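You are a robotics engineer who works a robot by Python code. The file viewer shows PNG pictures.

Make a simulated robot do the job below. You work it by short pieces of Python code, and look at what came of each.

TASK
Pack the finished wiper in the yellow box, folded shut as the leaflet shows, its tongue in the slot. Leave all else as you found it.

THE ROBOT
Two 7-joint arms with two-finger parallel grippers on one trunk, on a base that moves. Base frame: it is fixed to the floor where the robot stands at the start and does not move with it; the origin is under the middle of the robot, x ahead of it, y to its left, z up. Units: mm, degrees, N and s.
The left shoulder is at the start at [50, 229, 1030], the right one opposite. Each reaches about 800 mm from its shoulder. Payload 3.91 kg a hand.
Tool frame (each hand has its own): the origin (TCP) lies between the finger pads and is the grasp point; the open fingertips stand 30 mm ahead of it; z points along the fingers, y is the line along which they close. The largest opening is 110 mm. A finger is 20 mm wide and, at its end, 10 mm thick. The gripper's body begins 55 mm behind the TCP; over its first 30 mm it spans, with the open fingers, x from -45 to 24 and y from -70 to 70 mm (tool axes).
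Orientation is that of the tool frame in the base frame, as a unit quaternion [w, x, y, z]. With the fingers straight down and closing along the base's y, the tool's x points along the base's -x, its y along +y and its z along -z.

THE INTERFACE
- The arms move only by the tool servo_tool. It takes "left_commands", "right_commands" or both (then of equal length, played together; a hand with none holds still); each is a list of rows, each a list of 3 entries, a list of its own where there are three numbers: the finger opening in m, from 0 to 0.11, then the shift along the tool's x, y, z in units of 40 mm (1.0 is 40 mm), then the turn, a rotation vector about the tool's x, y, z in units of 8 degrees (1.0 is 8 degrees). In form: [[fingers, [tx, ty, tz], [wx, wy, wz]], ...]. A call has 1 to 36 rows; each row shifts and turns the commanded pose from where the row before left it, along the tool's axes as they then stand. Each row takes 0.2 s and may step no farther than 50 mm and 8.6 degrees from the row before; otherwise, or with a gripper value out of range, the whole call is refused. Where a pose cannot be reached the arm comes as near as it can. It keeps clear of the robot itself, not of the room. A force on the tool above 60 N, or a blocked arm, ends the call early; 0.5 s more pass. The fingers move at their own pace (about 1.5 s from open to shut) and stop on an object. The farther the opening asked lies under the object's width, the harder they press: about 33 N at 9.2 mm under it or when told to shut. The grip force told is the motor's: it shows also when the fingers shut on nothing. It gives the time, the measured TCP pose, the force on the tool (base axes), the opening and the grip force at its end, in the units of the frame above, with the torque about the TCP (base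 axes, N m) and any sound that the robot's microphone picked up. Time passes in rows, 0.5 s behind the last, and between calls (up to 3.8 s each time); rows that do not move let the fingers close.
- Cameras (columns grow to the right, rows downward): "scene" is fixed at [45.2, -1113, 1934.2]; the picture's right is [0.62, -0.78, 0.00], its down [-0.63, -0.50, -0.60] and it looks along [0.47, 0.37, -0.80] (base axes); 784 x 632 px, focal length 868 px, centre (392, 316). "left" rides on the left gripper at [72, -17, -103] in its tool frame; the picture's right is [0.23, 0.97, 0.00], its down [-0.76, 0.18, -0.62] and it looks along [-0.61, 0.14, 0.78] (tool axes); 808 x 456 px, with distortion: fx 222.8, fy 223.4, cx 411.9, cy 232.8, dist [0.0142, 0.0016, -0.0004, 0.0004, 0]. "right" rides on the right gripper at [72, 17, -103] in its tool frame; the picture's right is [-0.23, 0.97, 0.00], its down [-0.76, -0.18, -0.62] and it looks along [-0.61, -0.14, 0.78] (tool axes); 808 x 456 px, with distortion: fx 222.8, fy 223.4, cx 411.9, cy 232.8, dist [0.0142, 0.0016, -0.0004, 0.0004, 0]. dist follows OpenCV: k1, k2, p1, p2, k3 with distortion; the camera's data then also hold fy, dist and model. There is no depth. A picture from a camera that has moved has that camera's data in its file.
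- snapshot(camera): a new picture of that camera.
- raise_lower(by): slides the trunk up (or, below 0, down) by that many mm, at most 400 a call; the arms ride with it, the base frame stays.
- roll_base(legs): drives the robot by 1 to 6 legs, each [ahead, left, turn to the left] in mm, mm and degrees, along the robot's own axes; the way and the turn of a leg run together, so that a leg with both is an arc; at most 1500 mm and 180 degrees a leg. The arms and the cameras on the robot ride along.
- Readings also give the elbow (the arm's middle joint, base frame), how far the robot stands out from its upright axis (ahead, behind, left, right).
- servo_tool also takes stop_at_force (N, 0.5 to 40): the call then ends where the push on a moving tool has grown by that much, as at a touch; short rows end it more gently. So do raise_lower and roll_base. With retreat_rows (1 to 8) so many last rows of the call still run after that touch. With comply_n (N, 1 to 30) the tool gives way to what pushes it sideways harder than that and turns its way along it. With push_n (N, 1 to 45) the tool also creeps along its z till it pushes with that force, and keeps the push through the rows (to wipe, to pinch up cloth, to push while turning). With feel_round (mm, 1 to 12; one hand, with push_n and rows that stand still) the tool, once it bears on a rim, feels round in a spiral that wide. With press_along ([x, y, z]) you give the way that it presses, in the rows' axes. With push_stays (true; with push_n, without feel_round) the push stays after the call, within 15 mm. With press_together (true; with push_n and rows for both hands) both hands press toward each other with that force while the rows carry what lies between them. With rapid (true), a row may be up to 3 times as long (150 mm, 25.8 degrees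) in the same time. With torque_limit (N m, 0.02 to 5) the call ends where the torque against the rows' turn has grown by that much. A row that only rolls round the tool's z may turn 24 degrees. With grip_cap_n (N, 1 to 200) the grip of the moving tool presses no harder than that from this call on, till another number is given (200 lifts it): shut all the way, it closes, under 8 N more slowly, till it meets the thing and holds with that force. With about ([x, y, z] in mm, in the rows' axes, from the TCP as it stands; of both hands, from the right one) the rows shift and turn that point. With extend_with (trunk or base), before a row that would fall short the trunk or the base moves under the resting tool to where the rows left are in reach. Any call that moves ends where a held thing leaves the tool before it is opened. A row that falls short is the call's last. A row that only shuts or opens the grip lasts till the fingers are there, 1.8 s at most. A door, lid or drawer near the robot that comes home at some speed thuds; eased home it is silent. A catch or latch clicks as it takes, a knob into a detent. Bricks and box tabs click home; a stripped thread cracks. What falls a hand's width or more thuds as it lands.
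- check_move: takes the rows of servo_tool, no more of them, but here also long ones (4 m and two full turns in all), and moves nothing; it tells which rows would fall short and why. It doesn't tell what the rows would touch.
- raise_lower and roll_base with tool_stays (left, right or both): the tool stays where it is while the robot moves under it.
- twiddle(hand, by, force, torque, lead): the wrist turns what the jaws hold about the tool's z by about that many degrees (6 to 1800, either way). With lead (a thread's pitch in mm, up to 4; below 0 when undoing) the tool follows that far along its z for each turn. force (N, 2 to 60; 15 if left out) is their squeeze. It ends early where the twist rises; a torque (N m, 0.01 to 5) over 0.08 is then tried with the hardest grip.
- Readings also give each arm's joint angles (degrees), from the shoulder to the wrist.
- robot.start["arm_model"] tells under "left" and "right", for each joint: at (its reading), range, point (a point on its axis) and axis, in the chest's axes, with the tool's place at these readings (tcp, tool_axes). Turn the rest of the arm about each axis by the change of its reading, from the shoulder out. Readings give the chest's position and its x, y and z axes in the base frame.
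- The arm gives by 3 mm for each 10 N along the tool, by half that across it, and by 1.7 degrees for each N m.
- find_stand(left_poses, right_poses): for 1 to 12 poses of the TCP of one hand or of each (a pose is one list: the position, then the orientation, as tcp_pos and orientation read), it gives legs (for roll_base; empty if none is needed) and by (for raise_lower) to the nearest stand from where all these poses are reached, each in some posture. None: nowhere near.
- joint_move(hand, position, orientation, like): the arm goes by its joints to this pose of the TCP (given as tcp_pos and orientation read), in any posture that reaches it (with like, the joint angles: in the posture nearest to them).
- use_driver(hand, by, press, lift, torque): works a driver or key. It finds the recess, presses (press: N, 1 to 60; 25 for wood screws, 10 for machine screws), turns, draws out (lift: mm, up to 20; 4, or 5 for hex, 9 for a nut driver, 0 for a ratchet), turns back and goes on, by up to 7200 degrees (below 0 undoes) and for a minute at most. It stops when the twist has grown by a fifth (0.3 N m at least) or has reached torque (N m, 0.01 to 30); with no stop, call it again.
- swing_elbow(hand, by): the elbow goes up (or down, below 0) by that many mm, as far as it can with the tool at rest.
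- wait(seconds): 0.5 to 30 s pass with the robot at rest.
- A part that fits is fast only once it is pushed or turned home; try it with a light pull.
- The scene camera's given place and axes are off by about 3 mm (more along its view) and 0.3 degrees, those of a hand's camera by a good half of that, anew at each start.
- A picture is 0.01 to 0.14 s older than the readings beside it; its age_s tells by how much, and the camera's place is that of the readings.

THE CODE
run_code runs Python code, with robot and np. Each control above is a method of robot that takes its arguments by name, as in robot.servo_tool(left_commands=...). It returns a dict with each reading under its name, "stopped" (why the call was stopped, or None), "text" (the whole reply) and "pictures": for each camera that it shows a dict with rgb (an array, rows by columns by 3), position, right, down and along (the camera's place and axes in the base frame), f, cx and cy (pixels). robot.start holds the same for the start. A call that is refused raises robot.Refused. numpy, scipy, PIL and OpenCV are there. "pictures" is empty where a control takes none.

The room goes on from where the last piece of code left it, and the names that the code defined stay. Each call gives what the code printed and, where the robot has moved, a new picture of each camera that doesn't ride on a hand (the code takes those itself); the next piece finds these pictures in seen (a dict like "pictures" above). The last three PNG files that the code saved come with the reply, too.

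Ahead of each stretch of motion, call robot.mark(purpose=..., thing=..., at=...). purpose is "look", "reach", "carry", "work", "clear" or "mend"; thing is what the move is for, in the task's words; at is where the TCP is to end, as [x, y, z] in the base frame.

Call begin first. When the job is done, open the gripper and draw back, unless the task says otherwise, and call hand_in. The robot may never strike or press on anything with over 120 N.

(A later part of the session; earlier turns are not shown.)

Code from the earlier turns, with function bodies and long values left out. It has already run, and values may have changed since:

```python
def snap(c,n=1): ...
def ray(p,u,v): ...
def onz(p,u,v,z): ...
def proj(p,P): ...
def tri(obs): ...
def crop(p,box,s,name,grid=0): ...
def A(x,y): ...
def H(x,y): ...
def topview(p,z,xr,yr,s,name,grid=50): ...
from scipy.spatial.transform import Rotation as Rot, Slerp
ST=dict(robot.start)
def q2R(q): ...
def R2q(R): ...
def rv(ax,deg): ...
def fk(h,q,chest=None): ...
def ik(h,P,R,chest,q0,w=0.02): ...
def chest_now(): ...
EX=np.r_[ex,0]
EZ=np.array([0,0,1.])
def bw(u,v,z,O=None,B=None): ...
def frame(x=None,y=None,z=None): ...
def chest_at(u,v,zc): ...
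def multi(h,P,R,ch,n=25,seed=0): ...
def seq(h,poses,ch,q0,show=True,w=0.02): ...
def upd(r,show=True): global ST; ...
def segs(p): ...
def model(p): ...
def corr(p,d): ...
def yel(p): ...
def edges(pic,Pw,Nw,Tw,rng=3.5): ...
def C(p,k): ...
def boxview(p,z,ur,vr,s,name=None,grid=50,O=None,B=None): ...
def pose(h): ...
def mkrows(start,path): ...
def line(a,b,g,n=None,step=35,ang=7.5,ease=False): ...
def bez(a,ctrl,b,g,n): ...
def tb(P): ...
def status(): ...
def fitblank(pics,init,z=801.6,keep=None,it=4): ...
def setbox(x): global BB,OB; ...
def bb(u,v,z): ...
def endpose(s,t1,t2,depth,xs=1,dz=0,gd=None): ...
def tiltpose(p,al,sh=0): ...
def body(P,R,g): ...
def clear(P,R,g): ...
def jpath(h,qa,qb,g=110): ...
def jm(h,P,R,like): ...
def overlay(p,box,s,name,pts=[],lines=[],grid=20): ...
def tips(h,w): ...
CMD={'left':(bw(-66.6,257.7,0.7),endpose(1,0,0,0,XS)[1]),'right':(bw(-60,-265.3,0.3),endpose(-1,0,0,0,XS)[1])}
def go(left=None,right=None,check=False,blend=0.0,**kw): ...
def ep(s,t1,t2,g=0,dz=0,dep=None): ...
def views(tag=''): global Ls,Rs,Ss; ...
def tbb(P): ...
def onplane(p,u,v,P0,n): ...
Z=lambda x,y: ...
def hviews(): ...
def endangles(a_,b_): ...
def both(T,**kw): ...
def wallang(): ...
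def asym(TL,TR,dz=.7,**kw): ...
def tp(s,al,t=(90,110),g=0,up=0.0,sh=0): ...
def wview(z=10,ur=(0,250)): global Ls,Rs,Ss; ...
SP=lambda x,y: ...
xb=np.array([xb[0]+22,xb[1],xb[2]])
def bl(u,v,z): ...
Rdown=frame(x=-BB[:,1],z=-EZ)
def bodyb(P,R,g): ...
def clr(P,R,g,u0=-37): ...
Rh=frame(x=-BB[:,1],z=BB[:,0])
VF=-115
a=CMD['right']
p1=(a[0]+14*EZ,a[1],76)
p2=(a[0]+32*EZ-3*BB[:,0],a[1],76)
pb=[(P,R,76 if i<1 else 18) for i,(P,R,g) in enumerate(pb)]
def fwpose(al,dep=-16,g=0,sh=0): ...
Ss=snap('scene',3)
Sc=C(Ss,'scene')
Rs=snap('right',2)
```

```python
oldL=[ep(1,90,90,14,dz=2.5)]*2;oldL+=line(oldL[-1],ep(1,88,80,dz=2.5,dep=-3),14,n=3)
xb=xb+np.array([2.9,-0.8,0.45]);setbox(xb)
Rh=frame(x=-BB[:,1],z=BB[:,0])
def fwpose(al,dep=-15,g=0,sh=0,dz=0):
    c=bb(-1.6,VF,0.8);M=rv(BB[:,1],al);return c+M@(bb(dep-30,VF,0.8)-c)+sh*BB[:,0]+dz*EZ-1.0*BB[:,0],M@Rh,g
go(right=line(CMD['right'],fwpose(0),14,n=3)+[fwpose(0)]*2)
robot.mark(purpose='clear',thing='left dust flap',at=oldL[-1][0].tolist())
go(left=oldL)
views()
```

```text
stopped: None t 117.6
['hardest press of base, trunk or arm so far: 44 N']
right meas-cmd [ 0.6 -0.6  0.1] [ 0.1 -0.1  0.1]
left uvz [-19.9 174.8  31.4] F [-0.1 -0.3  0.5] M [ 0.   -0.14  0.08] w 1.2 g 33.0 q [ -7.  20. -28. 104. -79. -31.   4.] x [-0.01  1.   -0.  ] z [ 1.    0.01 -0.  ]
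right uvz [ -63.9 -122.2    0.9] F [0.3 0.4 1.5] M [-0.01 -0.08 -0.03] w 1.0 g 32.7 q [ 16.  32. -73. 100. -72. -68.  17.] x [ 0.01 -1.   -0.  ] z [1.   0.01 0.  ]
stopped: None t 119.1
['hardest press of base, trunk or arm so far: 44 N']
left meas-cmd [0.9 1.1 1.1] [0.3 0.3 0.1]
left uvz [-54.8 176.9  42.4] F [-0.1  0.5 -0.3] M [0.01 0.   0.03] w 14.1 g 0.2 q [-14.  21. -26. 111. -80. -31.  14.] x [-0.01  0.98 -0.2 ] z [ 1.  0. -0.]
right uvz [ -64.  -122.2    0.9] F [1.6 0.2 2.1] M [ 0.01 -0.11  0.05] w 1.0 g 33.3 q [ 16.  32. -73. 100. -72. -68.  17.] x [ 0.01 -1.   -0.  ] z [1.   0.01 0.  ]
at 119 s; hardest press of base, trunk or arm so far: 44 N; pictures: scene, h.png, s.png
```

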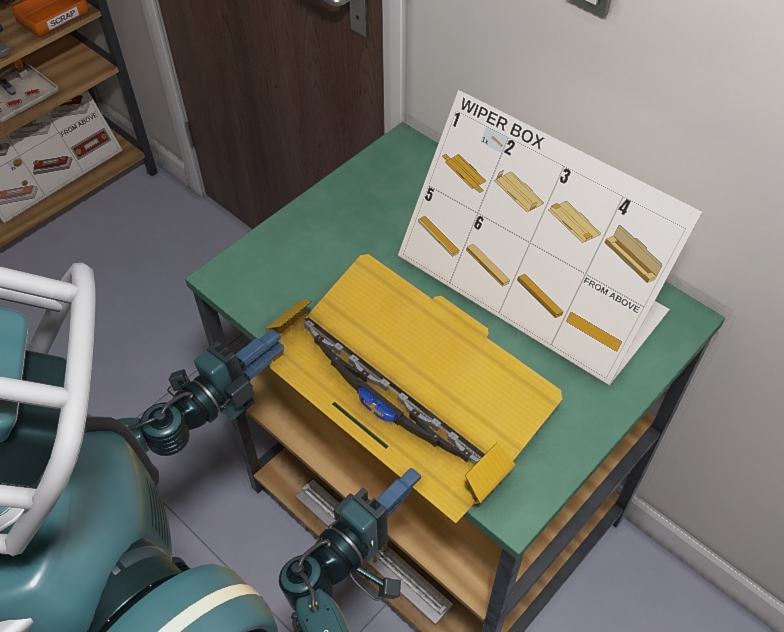

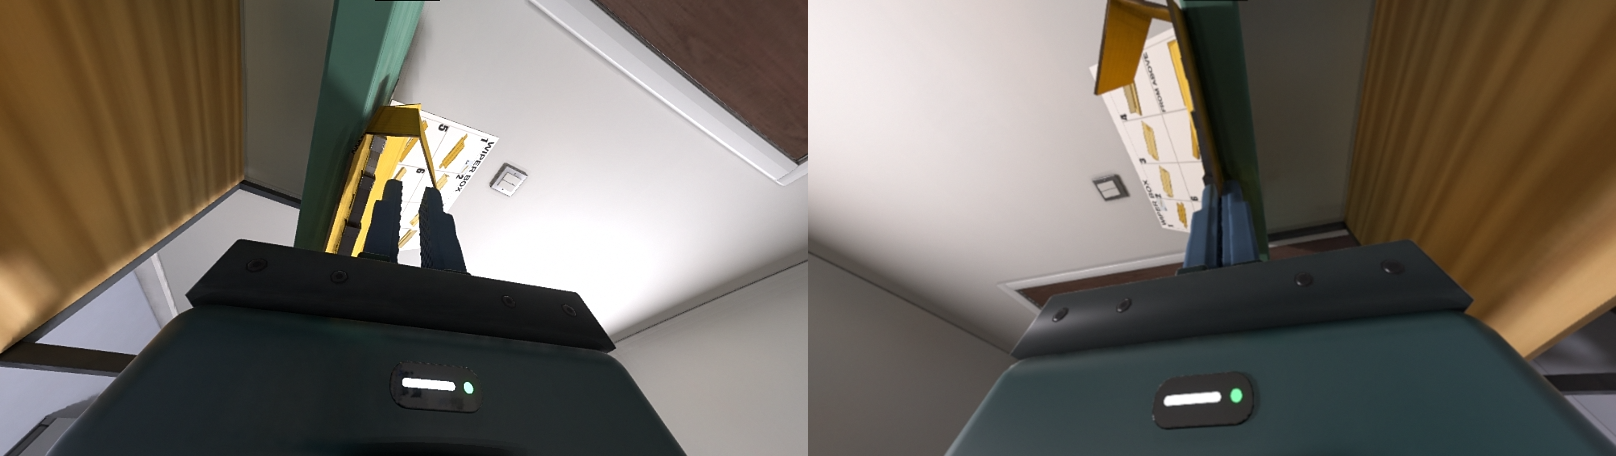

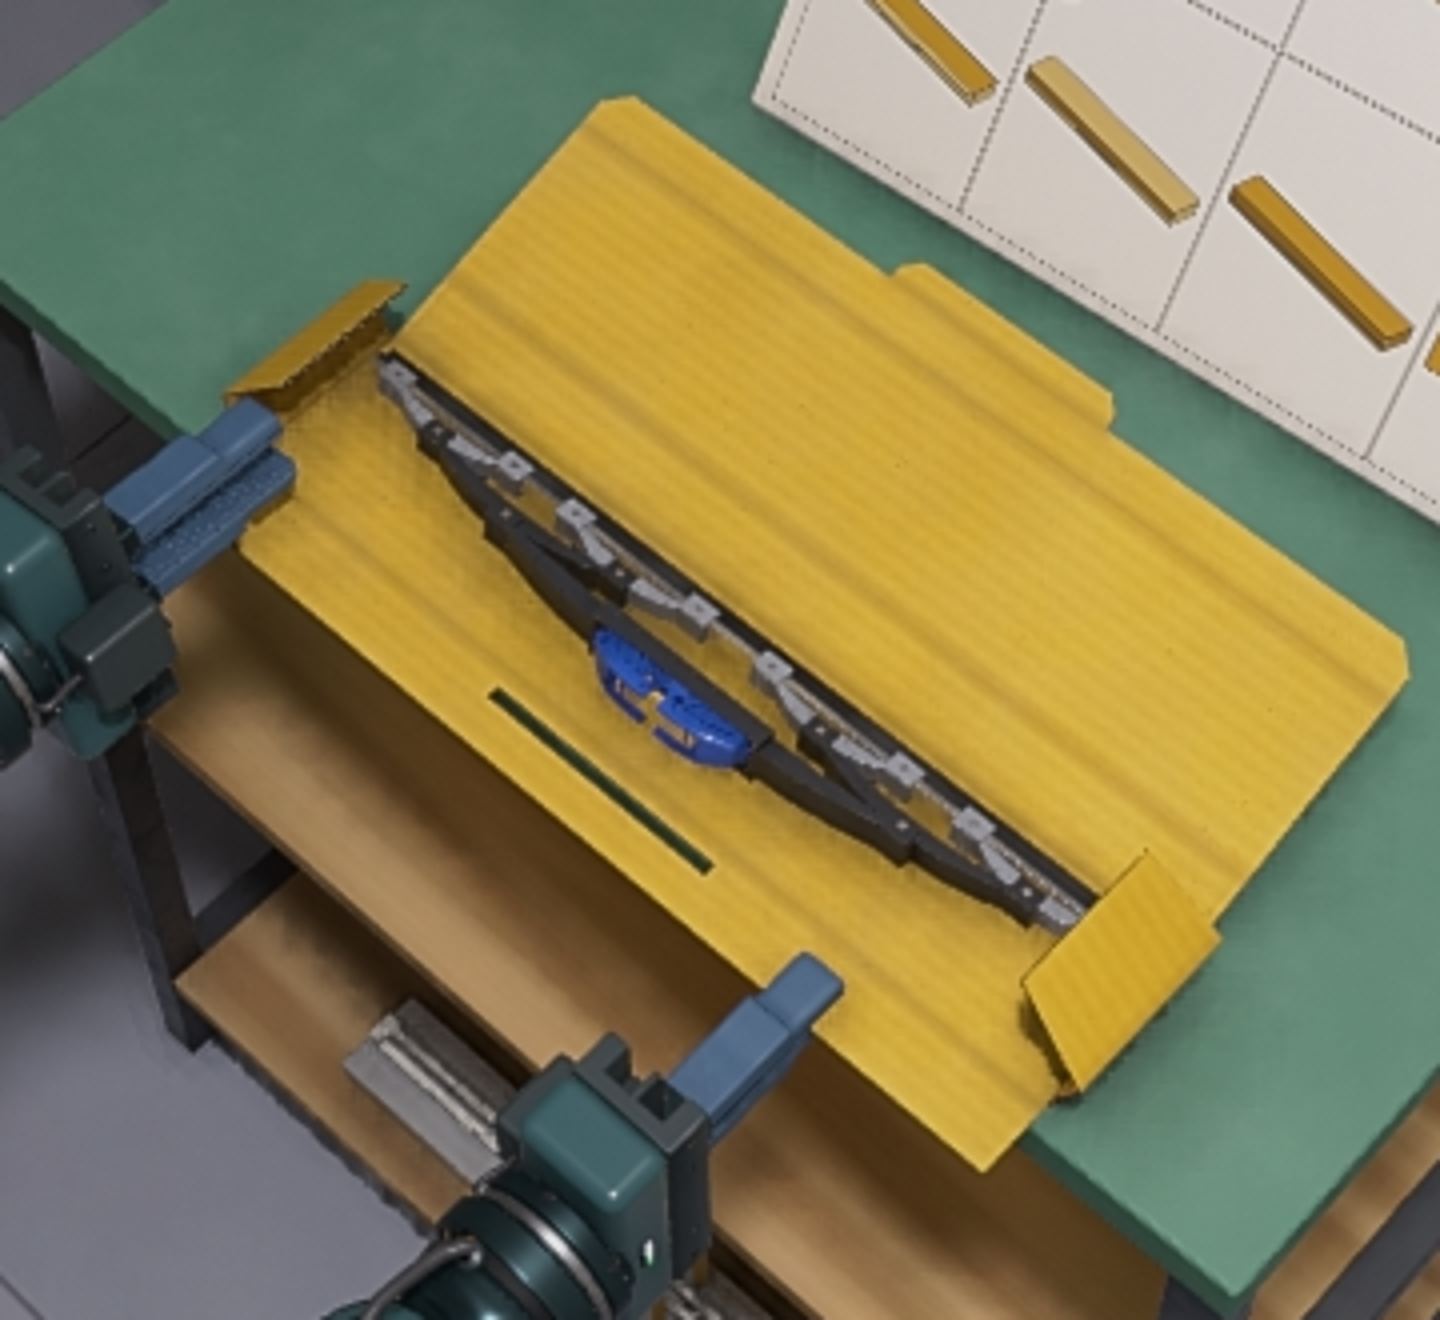

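```python
Sc=C(Ss,'scene')
for a,v in[((600,100),207.6),((1409,677),-207.6),((634,95),197.6),((1405,640),-197.6)]:
    P=tbb(onplane(Sc,*SP(*a),bb(0,v,0),BB[:,1]));print(P,np.degrees(np.arctan2(P[2]-1.6,P[0]-81.3)))
for a,u in[((225,397),0),((374,279),79.5),((407,285),74.5),((1075,1092),0),((1221,936),79.5),((1146,850),74.5)]:
    print(tbb(onplane(Sc,*SP(*a),bb(u,0,0),BB[:,0])).round(1))
def clampR(p=30,rho=0,yaw=0):
    c,s=np.cos(np.radians(p)),np.sin(np.radians(p))
    R=BB@frame(x=[0,-s,c],z=[0,-c,-s])
    return rv(EZ,yaw)@R@rv([0,0,1],-rho)
def clampC(u,v,z,w=108,p=30,rho=0,yaw=0):
    R=clampR(p,rho,yaw);return bb(u,v,z)-R@np.array([10,-w/2,30]),R,w
def fingers(P,R,w):
    return [np.round([tbb(P+R@np.array([x,s*(w/2+t),30])) for x,t in((10,0),(-10,0),(-10,10))]) for s in(-1,1)]
W_=[clampC(172,220,21,rho=42,yaw=12),clampC(172,192,21,rho=42,yaw=12),clampC(135,190,38,rho=38,yaw=8),clampC(106,190,52,rho=28,yaw=3),clampC(103,190,52,rho=12),clampC(103,190,18.5)]
for w_ in W_: print(*[f.tolist() for f in fingers(*w_)],bodyb(*w_)[:,2].min().round())
def lipR(pit): return rv(BB[:,1],pit)@Rh
for du,dzc in[(0,0),(70,0),(70,60),(100,60)]:
    c,Cc=chest_now();chx=(c+du*EX+dzc*EZ,Cc);print('base',du,dzc)
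    seq('left',[w_[:2] for w_ in W_[::5]],chx,[45,40,-70,70,0,-90,-30])
    seq('right',[(bb(79,-25,152),lipR(83)),(bb(-33,-25,55),lipR(35)),(bb(-20,-25,66),lipR(92)),(bb(-42,-25,47),lipR(30))],chx,[60,20,-70,80,50,-100,-30])
```

```text
[203.8  207.6   45.34] 19.650046799807182
[ 202.38 -207.6    47.06] 20.578755565989056
[213.95 197.6   47.69] 19.161355740985062
[ 213.04 -197.6    49.26] 19.88867071942296
[  0.  217.2  31.5]
[ 79.5 215.   34.6]
[ 74.5 187.8  58.8]
[   0.  -217.4   27.8]
[  79.5 -218.4   31.7]
[  74.5 -185.2   59.9]
[[172.0, 220.0, 21.0], [157.0, 224.0, 8.0], [164.0, 229.0, 2.0]] [[101.0, 168.0, 84.0], [86.0, 172.0, 71.0], [80.0, 168.0, 77.0]] 2.0
[[172.0, 192.0, 21.0], [157.0, 196.0, 8.0], [164.0, 201.0, 2.0]] [[101.0, 140.0, 84.0], [86.0, 144.0, 71.0], [80.0, 140.0, 77.0]] 2.0
[[135.0, 190.0, 38.0], [122.0, 196.0, 24.0], [129.0, 200.0, 19.0]] [[55.0, 145.0, 96.0], [42.0, 151.0, 82.0], [35.0, 147.0, 87.0]] 19.0
[[106.0, 190.0, 52.0], [96.0, 198.0, 37.0], [105.0, 201.0, 33.0]] [[12.0, 160.0, 96.0], [2.0, 168.0, 81.0], [-6.0, 165.0, 85.0]] 33.0
[[103.0, 190.0, 52.0], [99.0, 200.0, 35.0], [109.0, 201.0, 33.0]] [[-3.0, 179.0, 71.0], [-7.0, 189.0, 55.0], [-17.0, 188.0, 56.0]] 33.0
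[[103.0, 190.0, 18.0], [103.0, 200.0, 1.0], [113.0, 200.0, 1.0]] [[-5.0, 190.0, 18.0], [-5.0, 200.0, 1.0], [-15.0, 200.0, 1.0]] 1.0
base 0 0
[ 70.  38. -93.  46. -24.  61. -58.] 0.0 elbow [-211.  400.  269.]
[  62.   44.  -87.   57.  -32.   66. -106.] 0.0 elbow [-242.  426.  248.]
[  72.    7.  -63.   68.   58. -101.  -39.] 0.0 elbow [-153. -254.  271.]
[ 49.  23. -88. 113.  -5. -90.  -2.] 0.0 elbow [-227. -333.  168.]
[  53.   11.  -58.   86.   53. -107.  -31.] 0.0 elbow [-196. -273.  184.]
[ 43.  23. -87. 113. -16. -89.  -3.] 0.0 elbow [-249. -333.  144.]
base 70 0
[ 67.  53. -93.  73. -28.  50. -55.] 0.0 elbow [-195.  461.  279.]
[  57.   56.  -86.   79.  -34.   56. -104.] 0.0 elbow [-224.  474.  258.]
[  67.   13.  -62.   89.   59. -107.  -26.] 0.0 elbow [ -95. -284.  247.]
[  50.   22.  -98.  123.   -8. -101.    6.] 0.0 elbow [-154. -329.  168.]
[  50.   16.  -63.  102.   55. -109.  -19.] 0.0 elbow [-142. -298.  171.]
[  46.   22. -100.  122.  -18. -102.    6.] 0.0 elbow [-168. -328.  152.]
base 70 60
[ 60.  47. -91.  63. -25.  51. -63.] 0.0 elbow [-187.  439.  306.]
[  51.   50.  -85.   68.  -32.   58. -112.] 0.0 elbow [-215.  451.  285.]
[  62.   14.  -66.   87.   54. -100.  -28.] 0.0 elbow [-107. -288.  280.]
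[ 43.  22. -99. 114. -15. -93.   8.] 0.0 elbow [-180. -330.  202.]
[  45.   16.  -66.   97.   50. -102.  -22.] 0.0 elbow [-159. -301.  211.]
[  39.   22. -100.  112.  -25.  -93.    8.] 0.0 elbow [-198. -329.  186.]
base 100 60
[ 58.  52. -91.  72. -26.  47. -63.] 0.0 elbow [-178.  459.  311.]
[  48.   55.  -85.   76.  -33.   54. -111.] 0.0 elbow [-206.  468.  290.]
[  60.   16.  -66.   95.   54. -102.  -23.] 0.0 elbow [ -84. -297.  272.]
[  43.   21. -104.  117.  -17.  -98.   11.] 0.0 elbow [-150. -326.  200.]
[  44.   18.  -69.  103.   50. -102.  -17.] 0.0 elbow [-135. -310.  208.]
[  40.   21. -105.  115.  -26.  -99.   11.] 0.0 elbow [-165. -324.  187.]
at 119 s; hardest press of base, trunk or arm so far: 44 N; pictures: none, as the robot has not moved
```

```python
VF=85;YW=30
Rf=rv(EZ,YW)@Rh
def fwpose(al,dep=-18.5,g=0,sh=0,dz=0):
    c=bb(-1.6,VF,0.8);M=rv(BB[:,1],al);P=bb(dep,VF,0.8)-30*Rf[:,2]
    return c+M@(P-c)+sh*BB[:,0]+dz*EZ-0.7*BB[:,0],M@Rf,g
a=CMD['right']
r0=[(a[0],a[1],14)]*2
Pm=bb(-56,-60,0.8)
r1=bez(a,[bb(-58,-110,.8),bb(-58,55,.8)],fwpose(0),14,12)
print([tbb(P+R@np.array([10,0,30]))[0].round(1) for P,R,g in r1],[tbb(P+R@np.array([-10,0,30]))[0].round(1) for P,R,g in r1])
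W0=clampC(172,226,21.5,w=110,rho=42,yaw=12)
l1=bez(CMD['left'],[bb(-90,230,90),bb(0,330,130),bb(130,290,90)],W0,110,24)
l1=[(P,R,14 if i<5 else 110) for i,(P,R,g) in enumerate(l1)]
print([int(bodyb(*p)[:,2].min()) for p in l1]);print([int(bodyb(*p)[:,1].min()) for p in l1])
print(np.degrees(np.linalg.norm(Rot.from_matrix(CMD['left'][1].T@W0[1]).as_rotvec())))
go(left=l1+[x for x in W_[1:]],check=True)
go(right=r1+[fwpose(x) for x in(0,30,60,90,105)],check=True)
_=seq('left',[x[:2] for x in l1[2::3]+W_[1:]],chest_now(),ST['left_joint angles'])
_=seq('right',[x[:2] for x in r1[2::3]]+[fwpose(x)[:2] for x in(45,90,105)],chest_now(),ST['right_joint angles'])
```

```text
[np.float64(-19.3), np.float64(-21.0), np.float64(-22.2), np.float64(-23.0), np.float64(-23.3), np.float64(-23.3), np.float64(-22.9), np.float64(-22.1), np.float64(-20.9), np.float64(-19.3), np.float64(-17.3), np.float64(-14.2)] [np.float64(-20.2), np.float64(-22.7), np.float64(-24.8), np.float64(-26.4), np.float64(-27.7), np.float64(-28.5), np.float64(-28.9), np.float64(-28.9), np.float64(-28.6), np.float64(-27.8), np.float64(-26.5), np.float64(-24.2)]
[-31, -27, -21, -14, -9, -4, 1, 7, 12, 15, 18, 20, 22, 22, 22, 21, 19, 18, 17, 13, 10, 6, 4, 2]
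[133, 145, 159, 174, 185, 196, 204, 211, 217, 223, 227, 230, 231, 230, 227, 223, 218, 211, 203, 196, 188, 180, 173, 168]
110.34423923802679
every row is in reach
every row is in reach
[-15.  32. -26. 114. -85. -24.  19.] 0.0 elbow [-506.  382.   96.]
[-14.  48. -26. 116. -95. -20.  34.] 0.0 elbow [-487.  451.  147.]
[   0.   66.  -38.  111. -114.  -22.   61.] 0.0 elbow [-437.  504.  221.]
[  27.   71.  -60.   99. -145.  -25.   95.] 0.0 elbow [-390.  512.  257.]
[  56.   65.  -87.   84. -164.  -35.  111.] 0.0 elbow [-329.  499.  276.]
[  75.   53. -111.   67. -164.  -46.  111.] 0.0 elbow [-262.  464.  300.]
[  81.   42. -124.   54. -164.  -55.  109.] 0.0 elbow [-214.  420.  311.]
[  85.   33. -134.   46. -164.  -61.  106.] 0.0 elbow [-186.  382.  321.]
[  86.   31. -134.   50. -164.  -56.  106.] 0.0 elbow [-181.  374.  325.]
[  92.   36. -138.   63. -164.  -54.   99.] 0.0 elbow [-195.  400.  353.]
[  96.   39. -143.   69. -164.  -56.   85.] 0.0 elbow [-204.  412.  370.]
[  94.   38. -144.   65. -164.  -61.   67.] 0.0 elbow [-200.  407.  360.]
[  86.   36. -141.   57. -164.  -63.   52.] 0.0 elbow [-195.  397.  323.]
[ 17.  32. -76. 100. -73. -63.  17.] 0.0 elbow [-364. -378.   98.]
[ 20.  26. -79.  97. -74. -58.  16.] 0.0 elbow [-350. -352.   90.]
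[ 23.  20. -81.  92. -74. -53.  16.] 0.0 elbow [-332. -322.   85.]
[ 26.  18. -83.  88. -74. -46.  20.] 0.0 elbow [-313. -308.   90.]
[ 51.  22. -87. 105.   9. -53.  -4.] 0.0 elbow [-220. -328.  173.]
[ 54.  11. -65.  79.  68. -72. -35.] 0.0 elbow [-197. -274.  183.]
[ 57.   4. -60.  61.  79. -81. -41.] 0.0 elbow [-186. -238.  196.]
at 119 s; hardest press of base, trunk or arm so far: 44 N; pictures: scene
```

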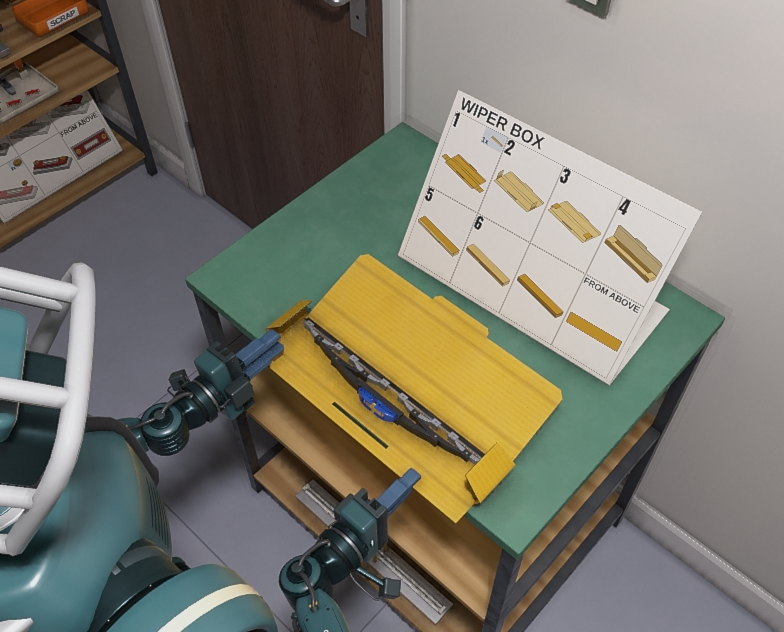

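```python
def dense(P,R,g):
    pts=[[sx*10,sy*(g/2+t),z] for sx in(1,-1) for sy in(1,-1) for z,ts in((30,(0,10)),(8,(0,15)),(-20,(0,16)),(-50,(0,17))) for t in ts]+[[x,y,z] for x in(-45,0,24) for y in(-72,0,72) for z in(-55,-85,-120)]+[[100,y,z] for y in(-40,40) for z in(-85,-125)]
    return (np.array(pts)@R.T+P-OB)@BB
def boxd(X,lo,hi): return np.min(np.linalg.norm(np.maximum(0,np.maximum(np.array(lo)-X,X-np.array(hi))),axis=1))
print([(int(boxd(dense(*p),[-12,-300,-25],[600,418,0])),int(boxd(dense(*p),[0,183,0],[80,219,62])),int(boxd(dense(*p),[-35,-208,0],[0,208,2]))) for p in l1])
rr=[(a[0],a[1],0)]*8+r0+r1+[fwpose(0)]*2
robot.mark(purpose='reach',thing='long walls of the yellow box',at=W0[0].tolist())
go(left=l1,right=rr);print(tb(ST['left_elbow']),tb(ST['right_elbow']))
views()
```

```text
[(26, 7, 19), (31, 11, 24), (37, 14, 30), (44, 16, 37), (51, 17, 43), (11, 16, 7), (16, 16, 19), (21, 17, 32), (22, 25, 45), (25, 35, 58), (29, 44, 71), (31, 51, 84), (24, 56, 96), (22, 58, 108), (22, 59, 119), (21, 62, 126), (19, 59, 126), (18, 52, 127), (17, 45, 127), (13, 38, 126), (10, 31, 125), (6, 24, 120), (4, 18, 116), (2, 12, 109)]
stopped: None t 124.4
['hardest press of base, trunk or arm so far: 44 N']
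left meas-cmd [ 0.5  1.6 -0.3] [-0.   0.2 -0. ]
right meas-cmd [ 0.2 -0.  -0.1] [-0.  -0.4 -0.3]
left uvz [102.  223.8  61.6] F [-0.4  0.2  0.5] M [ 0.   -0.01  0.01] w 109.4 g 0.0 q [  84.   33. -134.   45. -165.  -62.  106.] x [ 0.74 -0.22  0.64] z [ 0.19 -0.84 -0.5 ]
right uvz [-65.2  63.4   0.7] F [ 0.4 -1.7  2.4] M [-0.04 -0.1   0.01] w 1.0 g 32.8 q [ 26.  17. -82.  88. -75. -46.  19.] x [ 0.5  -0.86  0.  ] z [0.86 0.5  0.01]
[-184.64  380.63  317.  ] [-315.9  -306.16   87.9 ]
at 124 s; hardest press of base, trunk or arm so far: 44 N; pictures: scene, h.png, s.png
```

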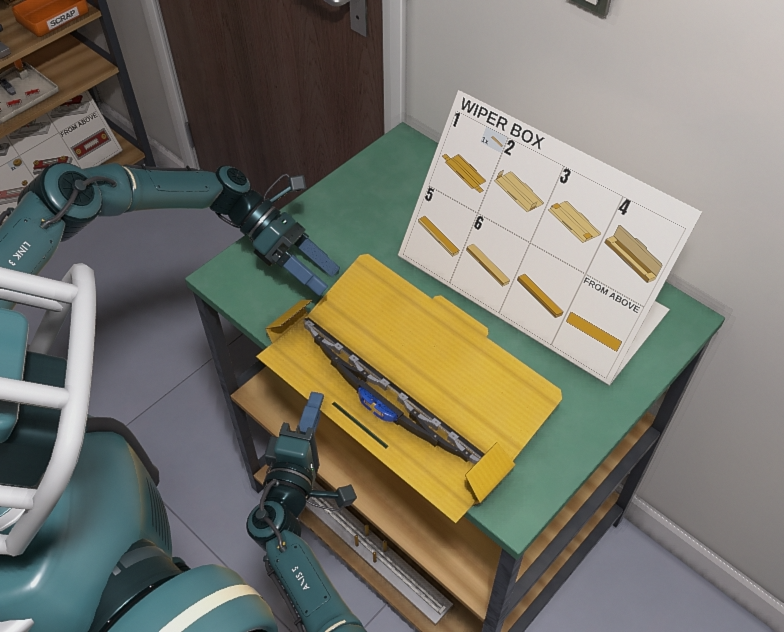

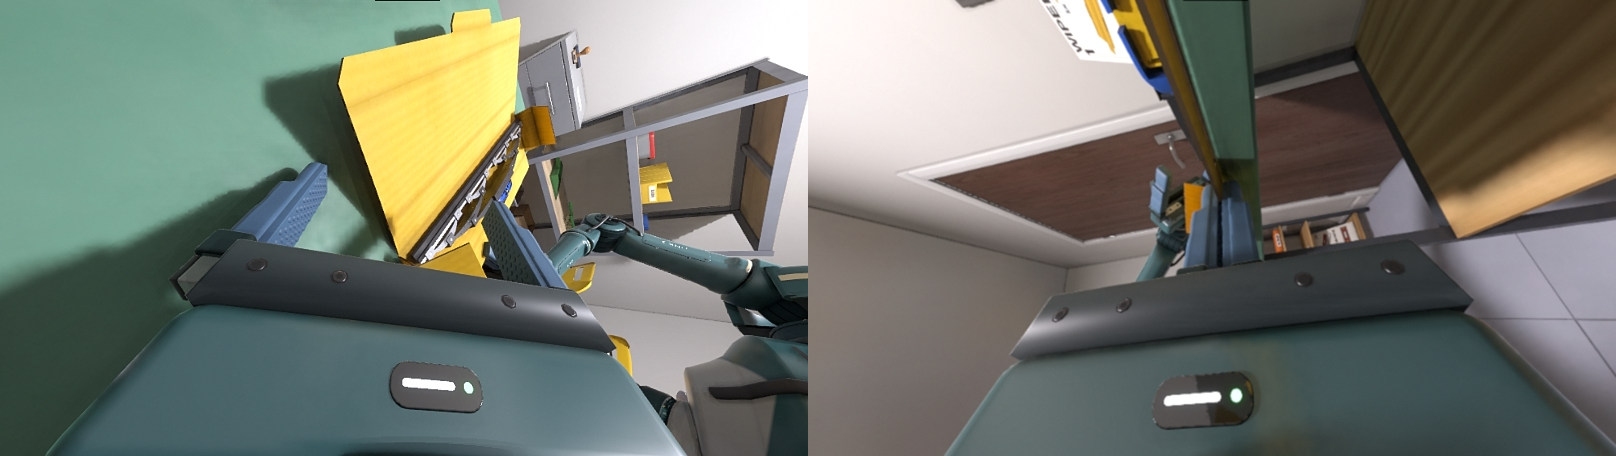

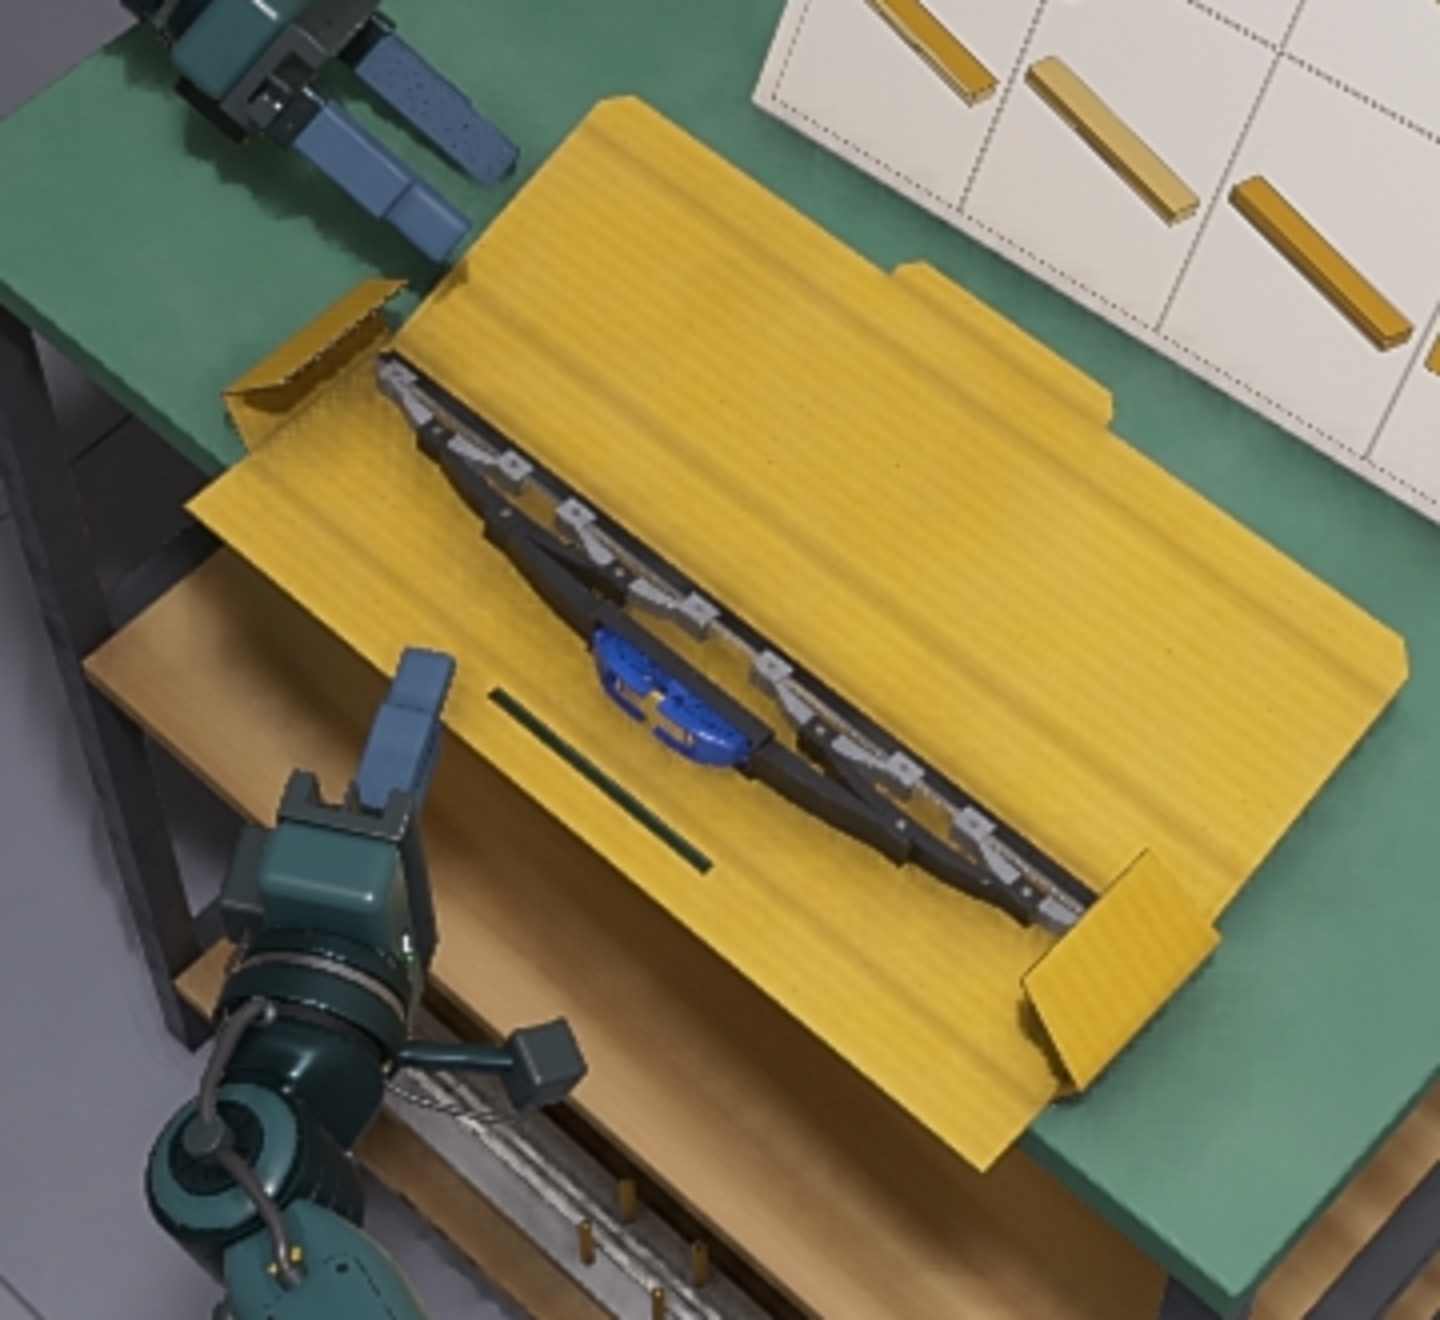

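```python
status()
views()
```

```text
left uvz [102.  223.8  61.6] F [-0.4  0.2  0.5] M [ 0.   -0.01  0.01] w 109.4 g 0.0 q [  84.   33. -134.   45. -165.  -62.  106.] x [ 0.74 -0.22  0.64] z [ 0.19 -0.84 -0.5 ]
right uvz [-65.2  63.4   0.7] F [ 0.4 -1.7  2.4] M [-0.04 -0.1   0.01] w 1.0 g 32.8 q [ 26.  17. -82.  88. -75. -46.  19.] x [ 0.5  -0.86  0.  ] z [0.86 0.5  0.01]
at 124 s; hardest press of base, trunk or arm so far: 44 N; pictures: h.png, s.png
```

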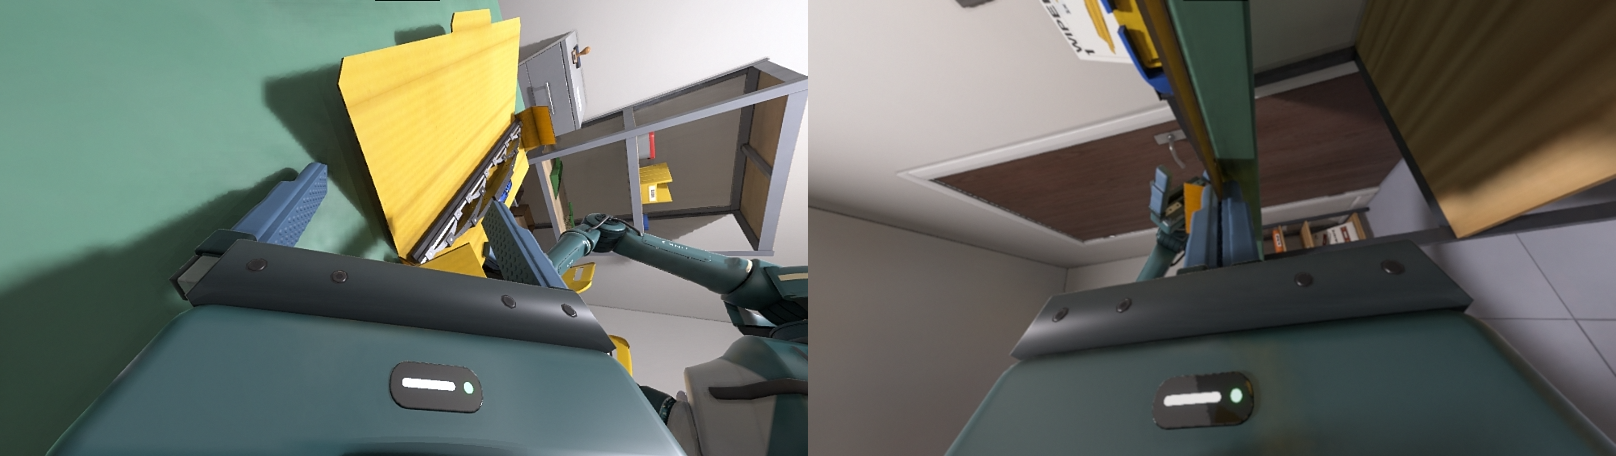

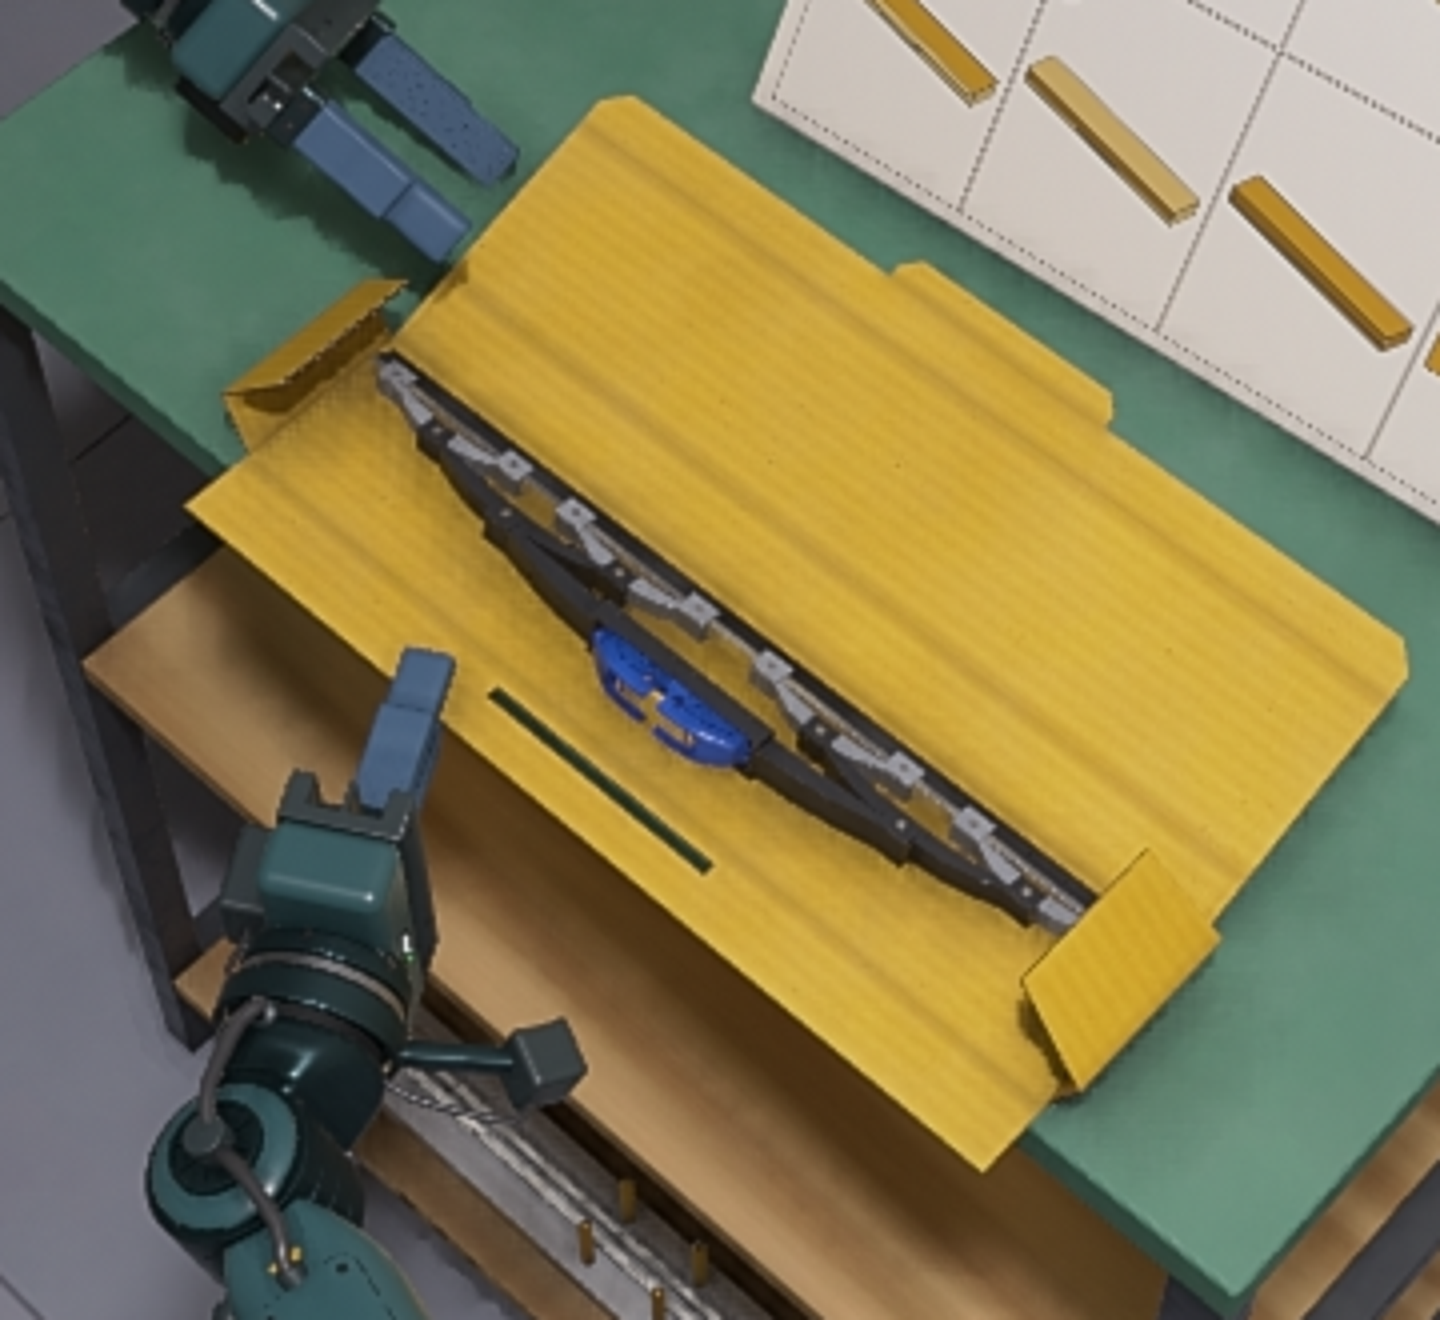

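```python
path=[fwpose(a) for a in np.r_[3,9,np.arange(16,101,7),104]]
robot.mark(purpose='work',thing='front wall of the yellow box',at=list(path[-1][0]))
r=go(right=path,stop_at_force=25)
views()
```

```text
stopped: None t 128.2
['hardest press of base, trunk or arm so far: 44 N']
right meas-cmd [-0.7 -0.9  0.7] [0.3 0.1 0.4]
left uvz [101.9 223.8  61.6] F [0.3 0.8 0.1] M [-0.01 -0.01  0.01] w 109.4 g 0.0 q [  84.   33. -134.   45. -165.  -62.  106.] x [ 0.74 -0.21  0.64] z [ 0.19 -0.84 -0.5 ]
right uvz [-12.9  63.1  43.1] F [0.2 0.2 4.5] M [-0.06 -0.14 -0.02] w 1.0 g 32.6 q [ 59.   6. -66.  62.  84. -78. -41.] x [-0.11 -0.86 -0.49] z [-0.22  0.5  -0.84]
at 128 s; hardest press of base, trunk or arm so far: 44 N; pictures: scene, h.png, s.png
```

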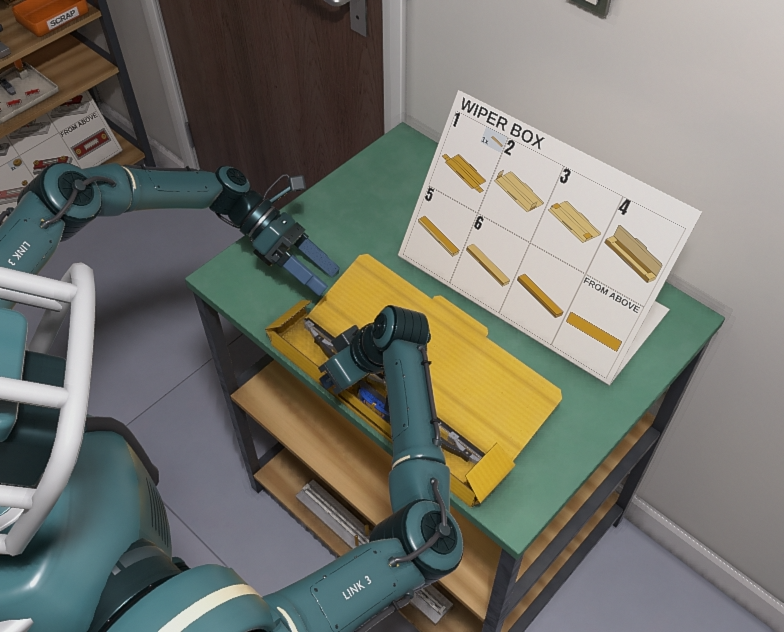

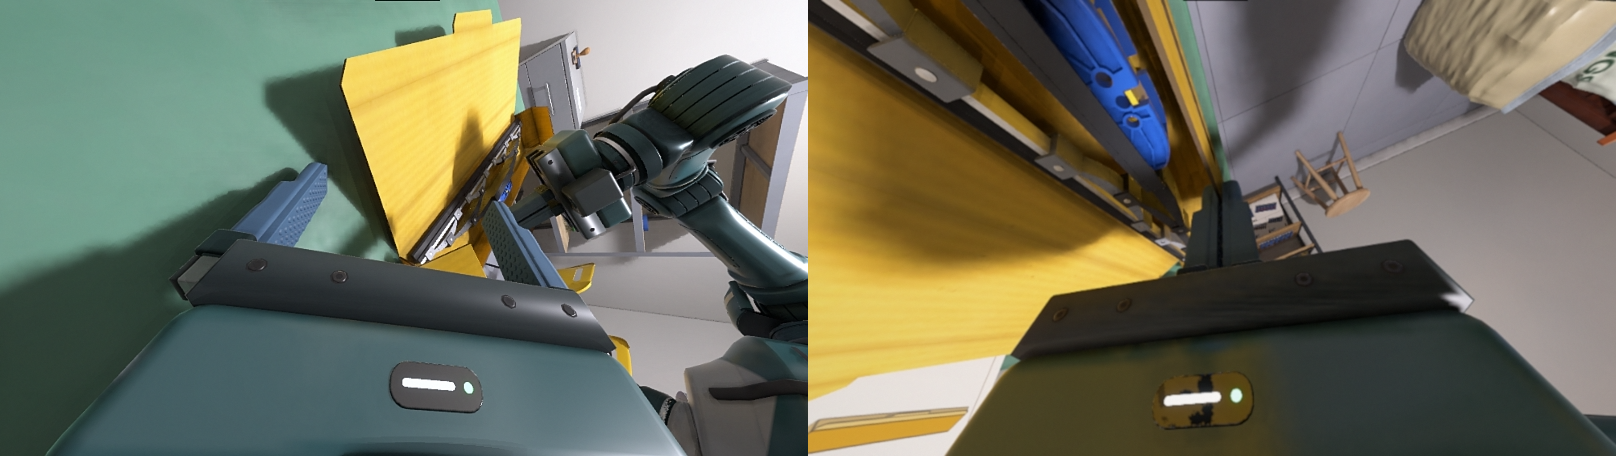

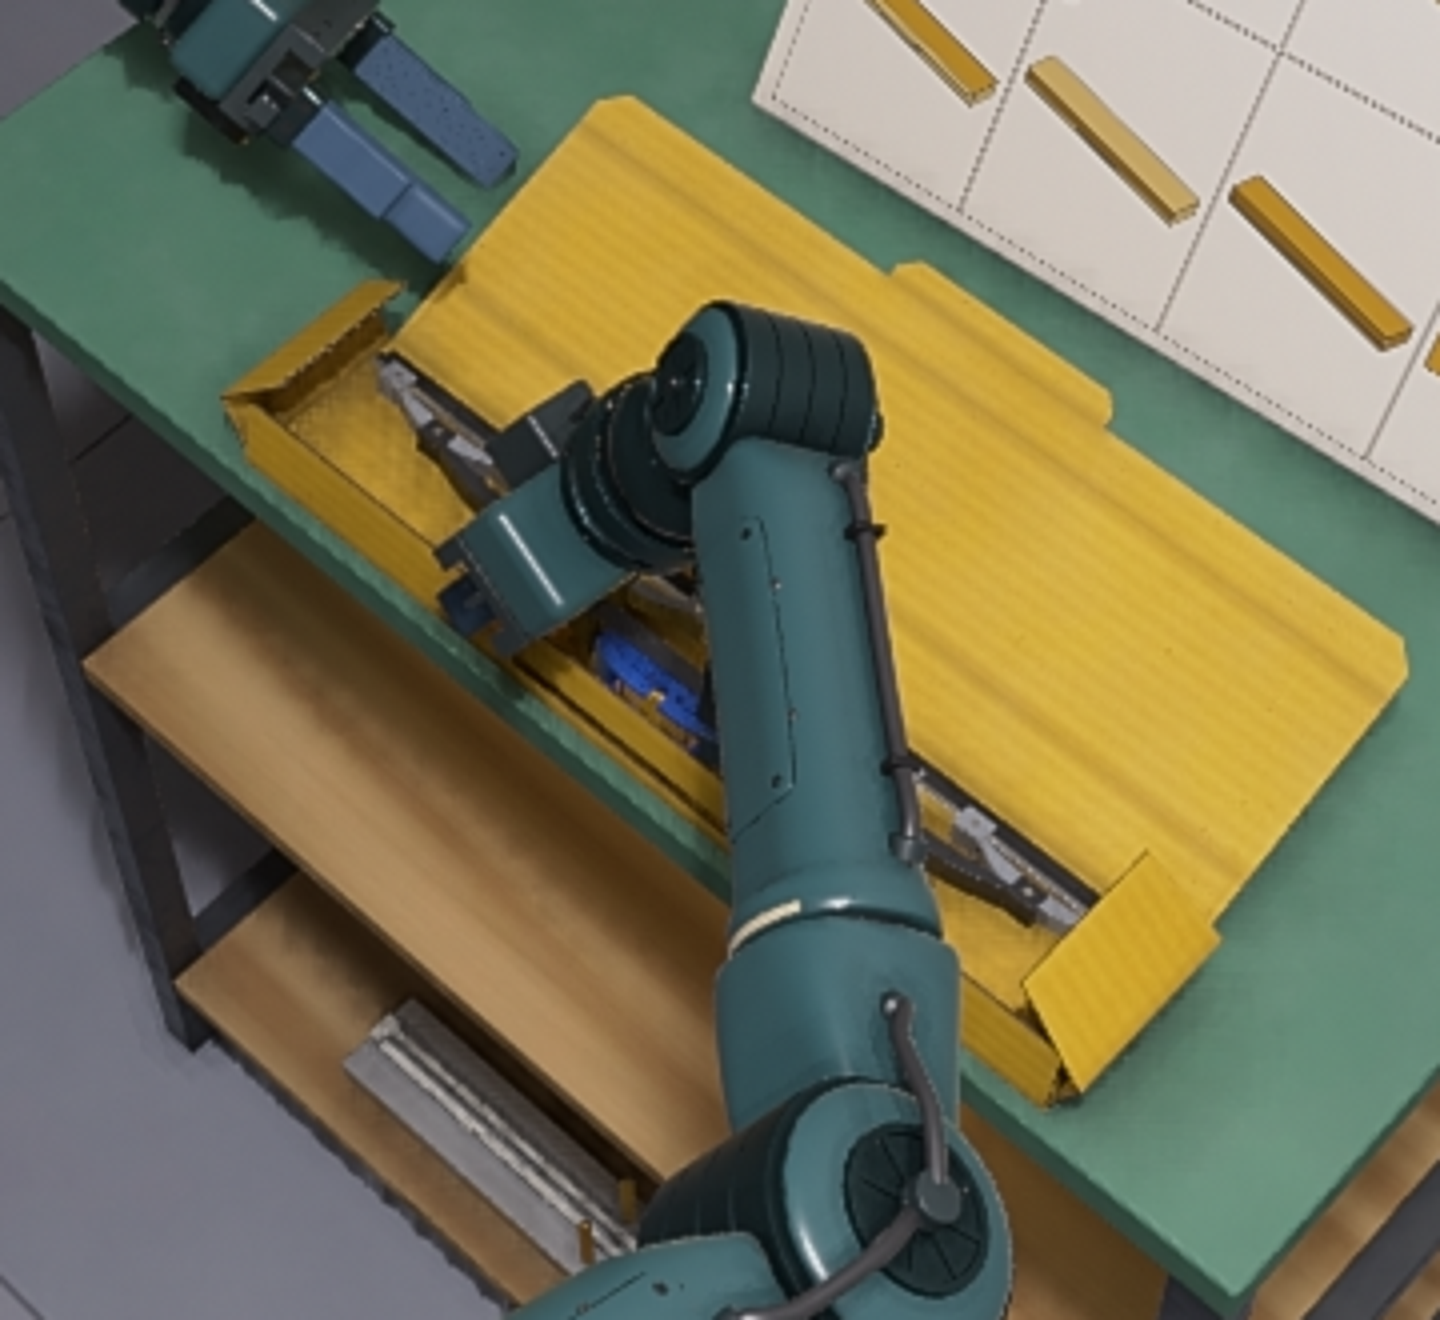

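```python
WP=np.array([(172,226,21.5,42,12),(172,194,21.5,42,12),(135,190,38,38,8),(106,190,52,28,3),(103,190,52,12,0)],float)
def interpW(WP,ns):
    out=[]
    for a,b,n in zip(WP[:-1],WP[1:],ns):
        for t in np.arange(1,n+1)/n:
            p=a+(b-a)*t;out.append(clampC(p[0],p[1],p[2],w=110,rho=p[3],yaw=p[4]))
    return out
path=interpW(WP,[2,3,3,3])
for p in path: print([f.tolist() for f in fingers(*p)])
r=go(left=path,check=True)
```

```text
[[[172.0, 210.0, 21.0], [157.0, 214.0, 9.0], [164.0, 219.0, 3.0]], [[100.0, 157.0, 85.0], [85.0, 161.0, 72.0], [78.0, 157.0, 78.0]]]
[[[172.0, 194.0, 21.0], [157.0, 198.0, 9.0], [164.0, 203.0, 3.0]], [[100.0, 141.0, 85.0], [85.0, 145.0, 72.0], [78.0, 141.0, 78.0]]]
[[[160.0, 193.0, 27.0], [145.0, 198.0, 14.0], [152.0, 202.0, 8.0]], [[84.0, 142.0, 89.0], [70.0, 147.0, 76.0], [63.0, 142.0, 82.0]]]
[[[147.0, 191.0, 32.0], [134.0, 197.0, 19.0], [141.0, 201.0, 14.0]], [[69.0, 143.0, 93.0], [55.0, 149.0, 79.0], [48.0, 144.0, 85.0]]]
[[[135.0, 190.0, 38.0], [122.0, 196.0, 24.0], [129.0, 200.0, 19.0]], [[54.0, 144.0, 97.0], [41.0, 150.0, 83.0], [33.0, 146.0, 88.0]]]
[[[125.0, 190.0, 43.0], [113.0, 197.0, 28.0], [121.0, 201.0, 23.0]], [[39.0, 149.0, 97.0], [27.0, 156.0, 83.0], [19.0, 152.0, 88.0]]]
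[[[116.0, 190.0, 47.0], [105.0, 198.0, 33.0], [113.0, 201.0, 28.0]], [[24.0, 154.0, 97.0], [13.0, 162.0, 82.0], [5.0, 158.0, 87.0]]]
[[[106.0, 190.0, 52.0], [96.0, 198.0, 37.0], [105.0, 201.0, 33.0]], [[10.0, 159.0, 97.0], [1.0, 167.0, 81.0], [-8.0, 165.0, 85.0]]]
[[[105.0, 190.0, 52.0], [97.0, 199.0, 36.0], [106.0, 201.0, 33.0]], [[4.0, 165.0, 89.0], [-4.0, 174.0, 73.0], [-13.0, 172.0, 76.0]]]
[[[104.0, 190.0, 52.0], [98.0, 199.0, 35.0], [107.0, 201.0, 33.0]], [[-1.0, 172.0, 80.0], [-7.0, 181.0, 64.0], [-16.0, 180.0, 66.0]]]
[[[103.0, 190.0, 52.0], [99.0, 200.0, 35.0], [109.0, 201.0, 33.0]], [[-5.0, 179.0, 72.0], [-9.0, 188.0, 55.0], [-19.0, 187.0, 57.0]]]
every row is in reach
at 128 s; hardest press of base, trunk or arm so far: 44 N; pictures: scene
```

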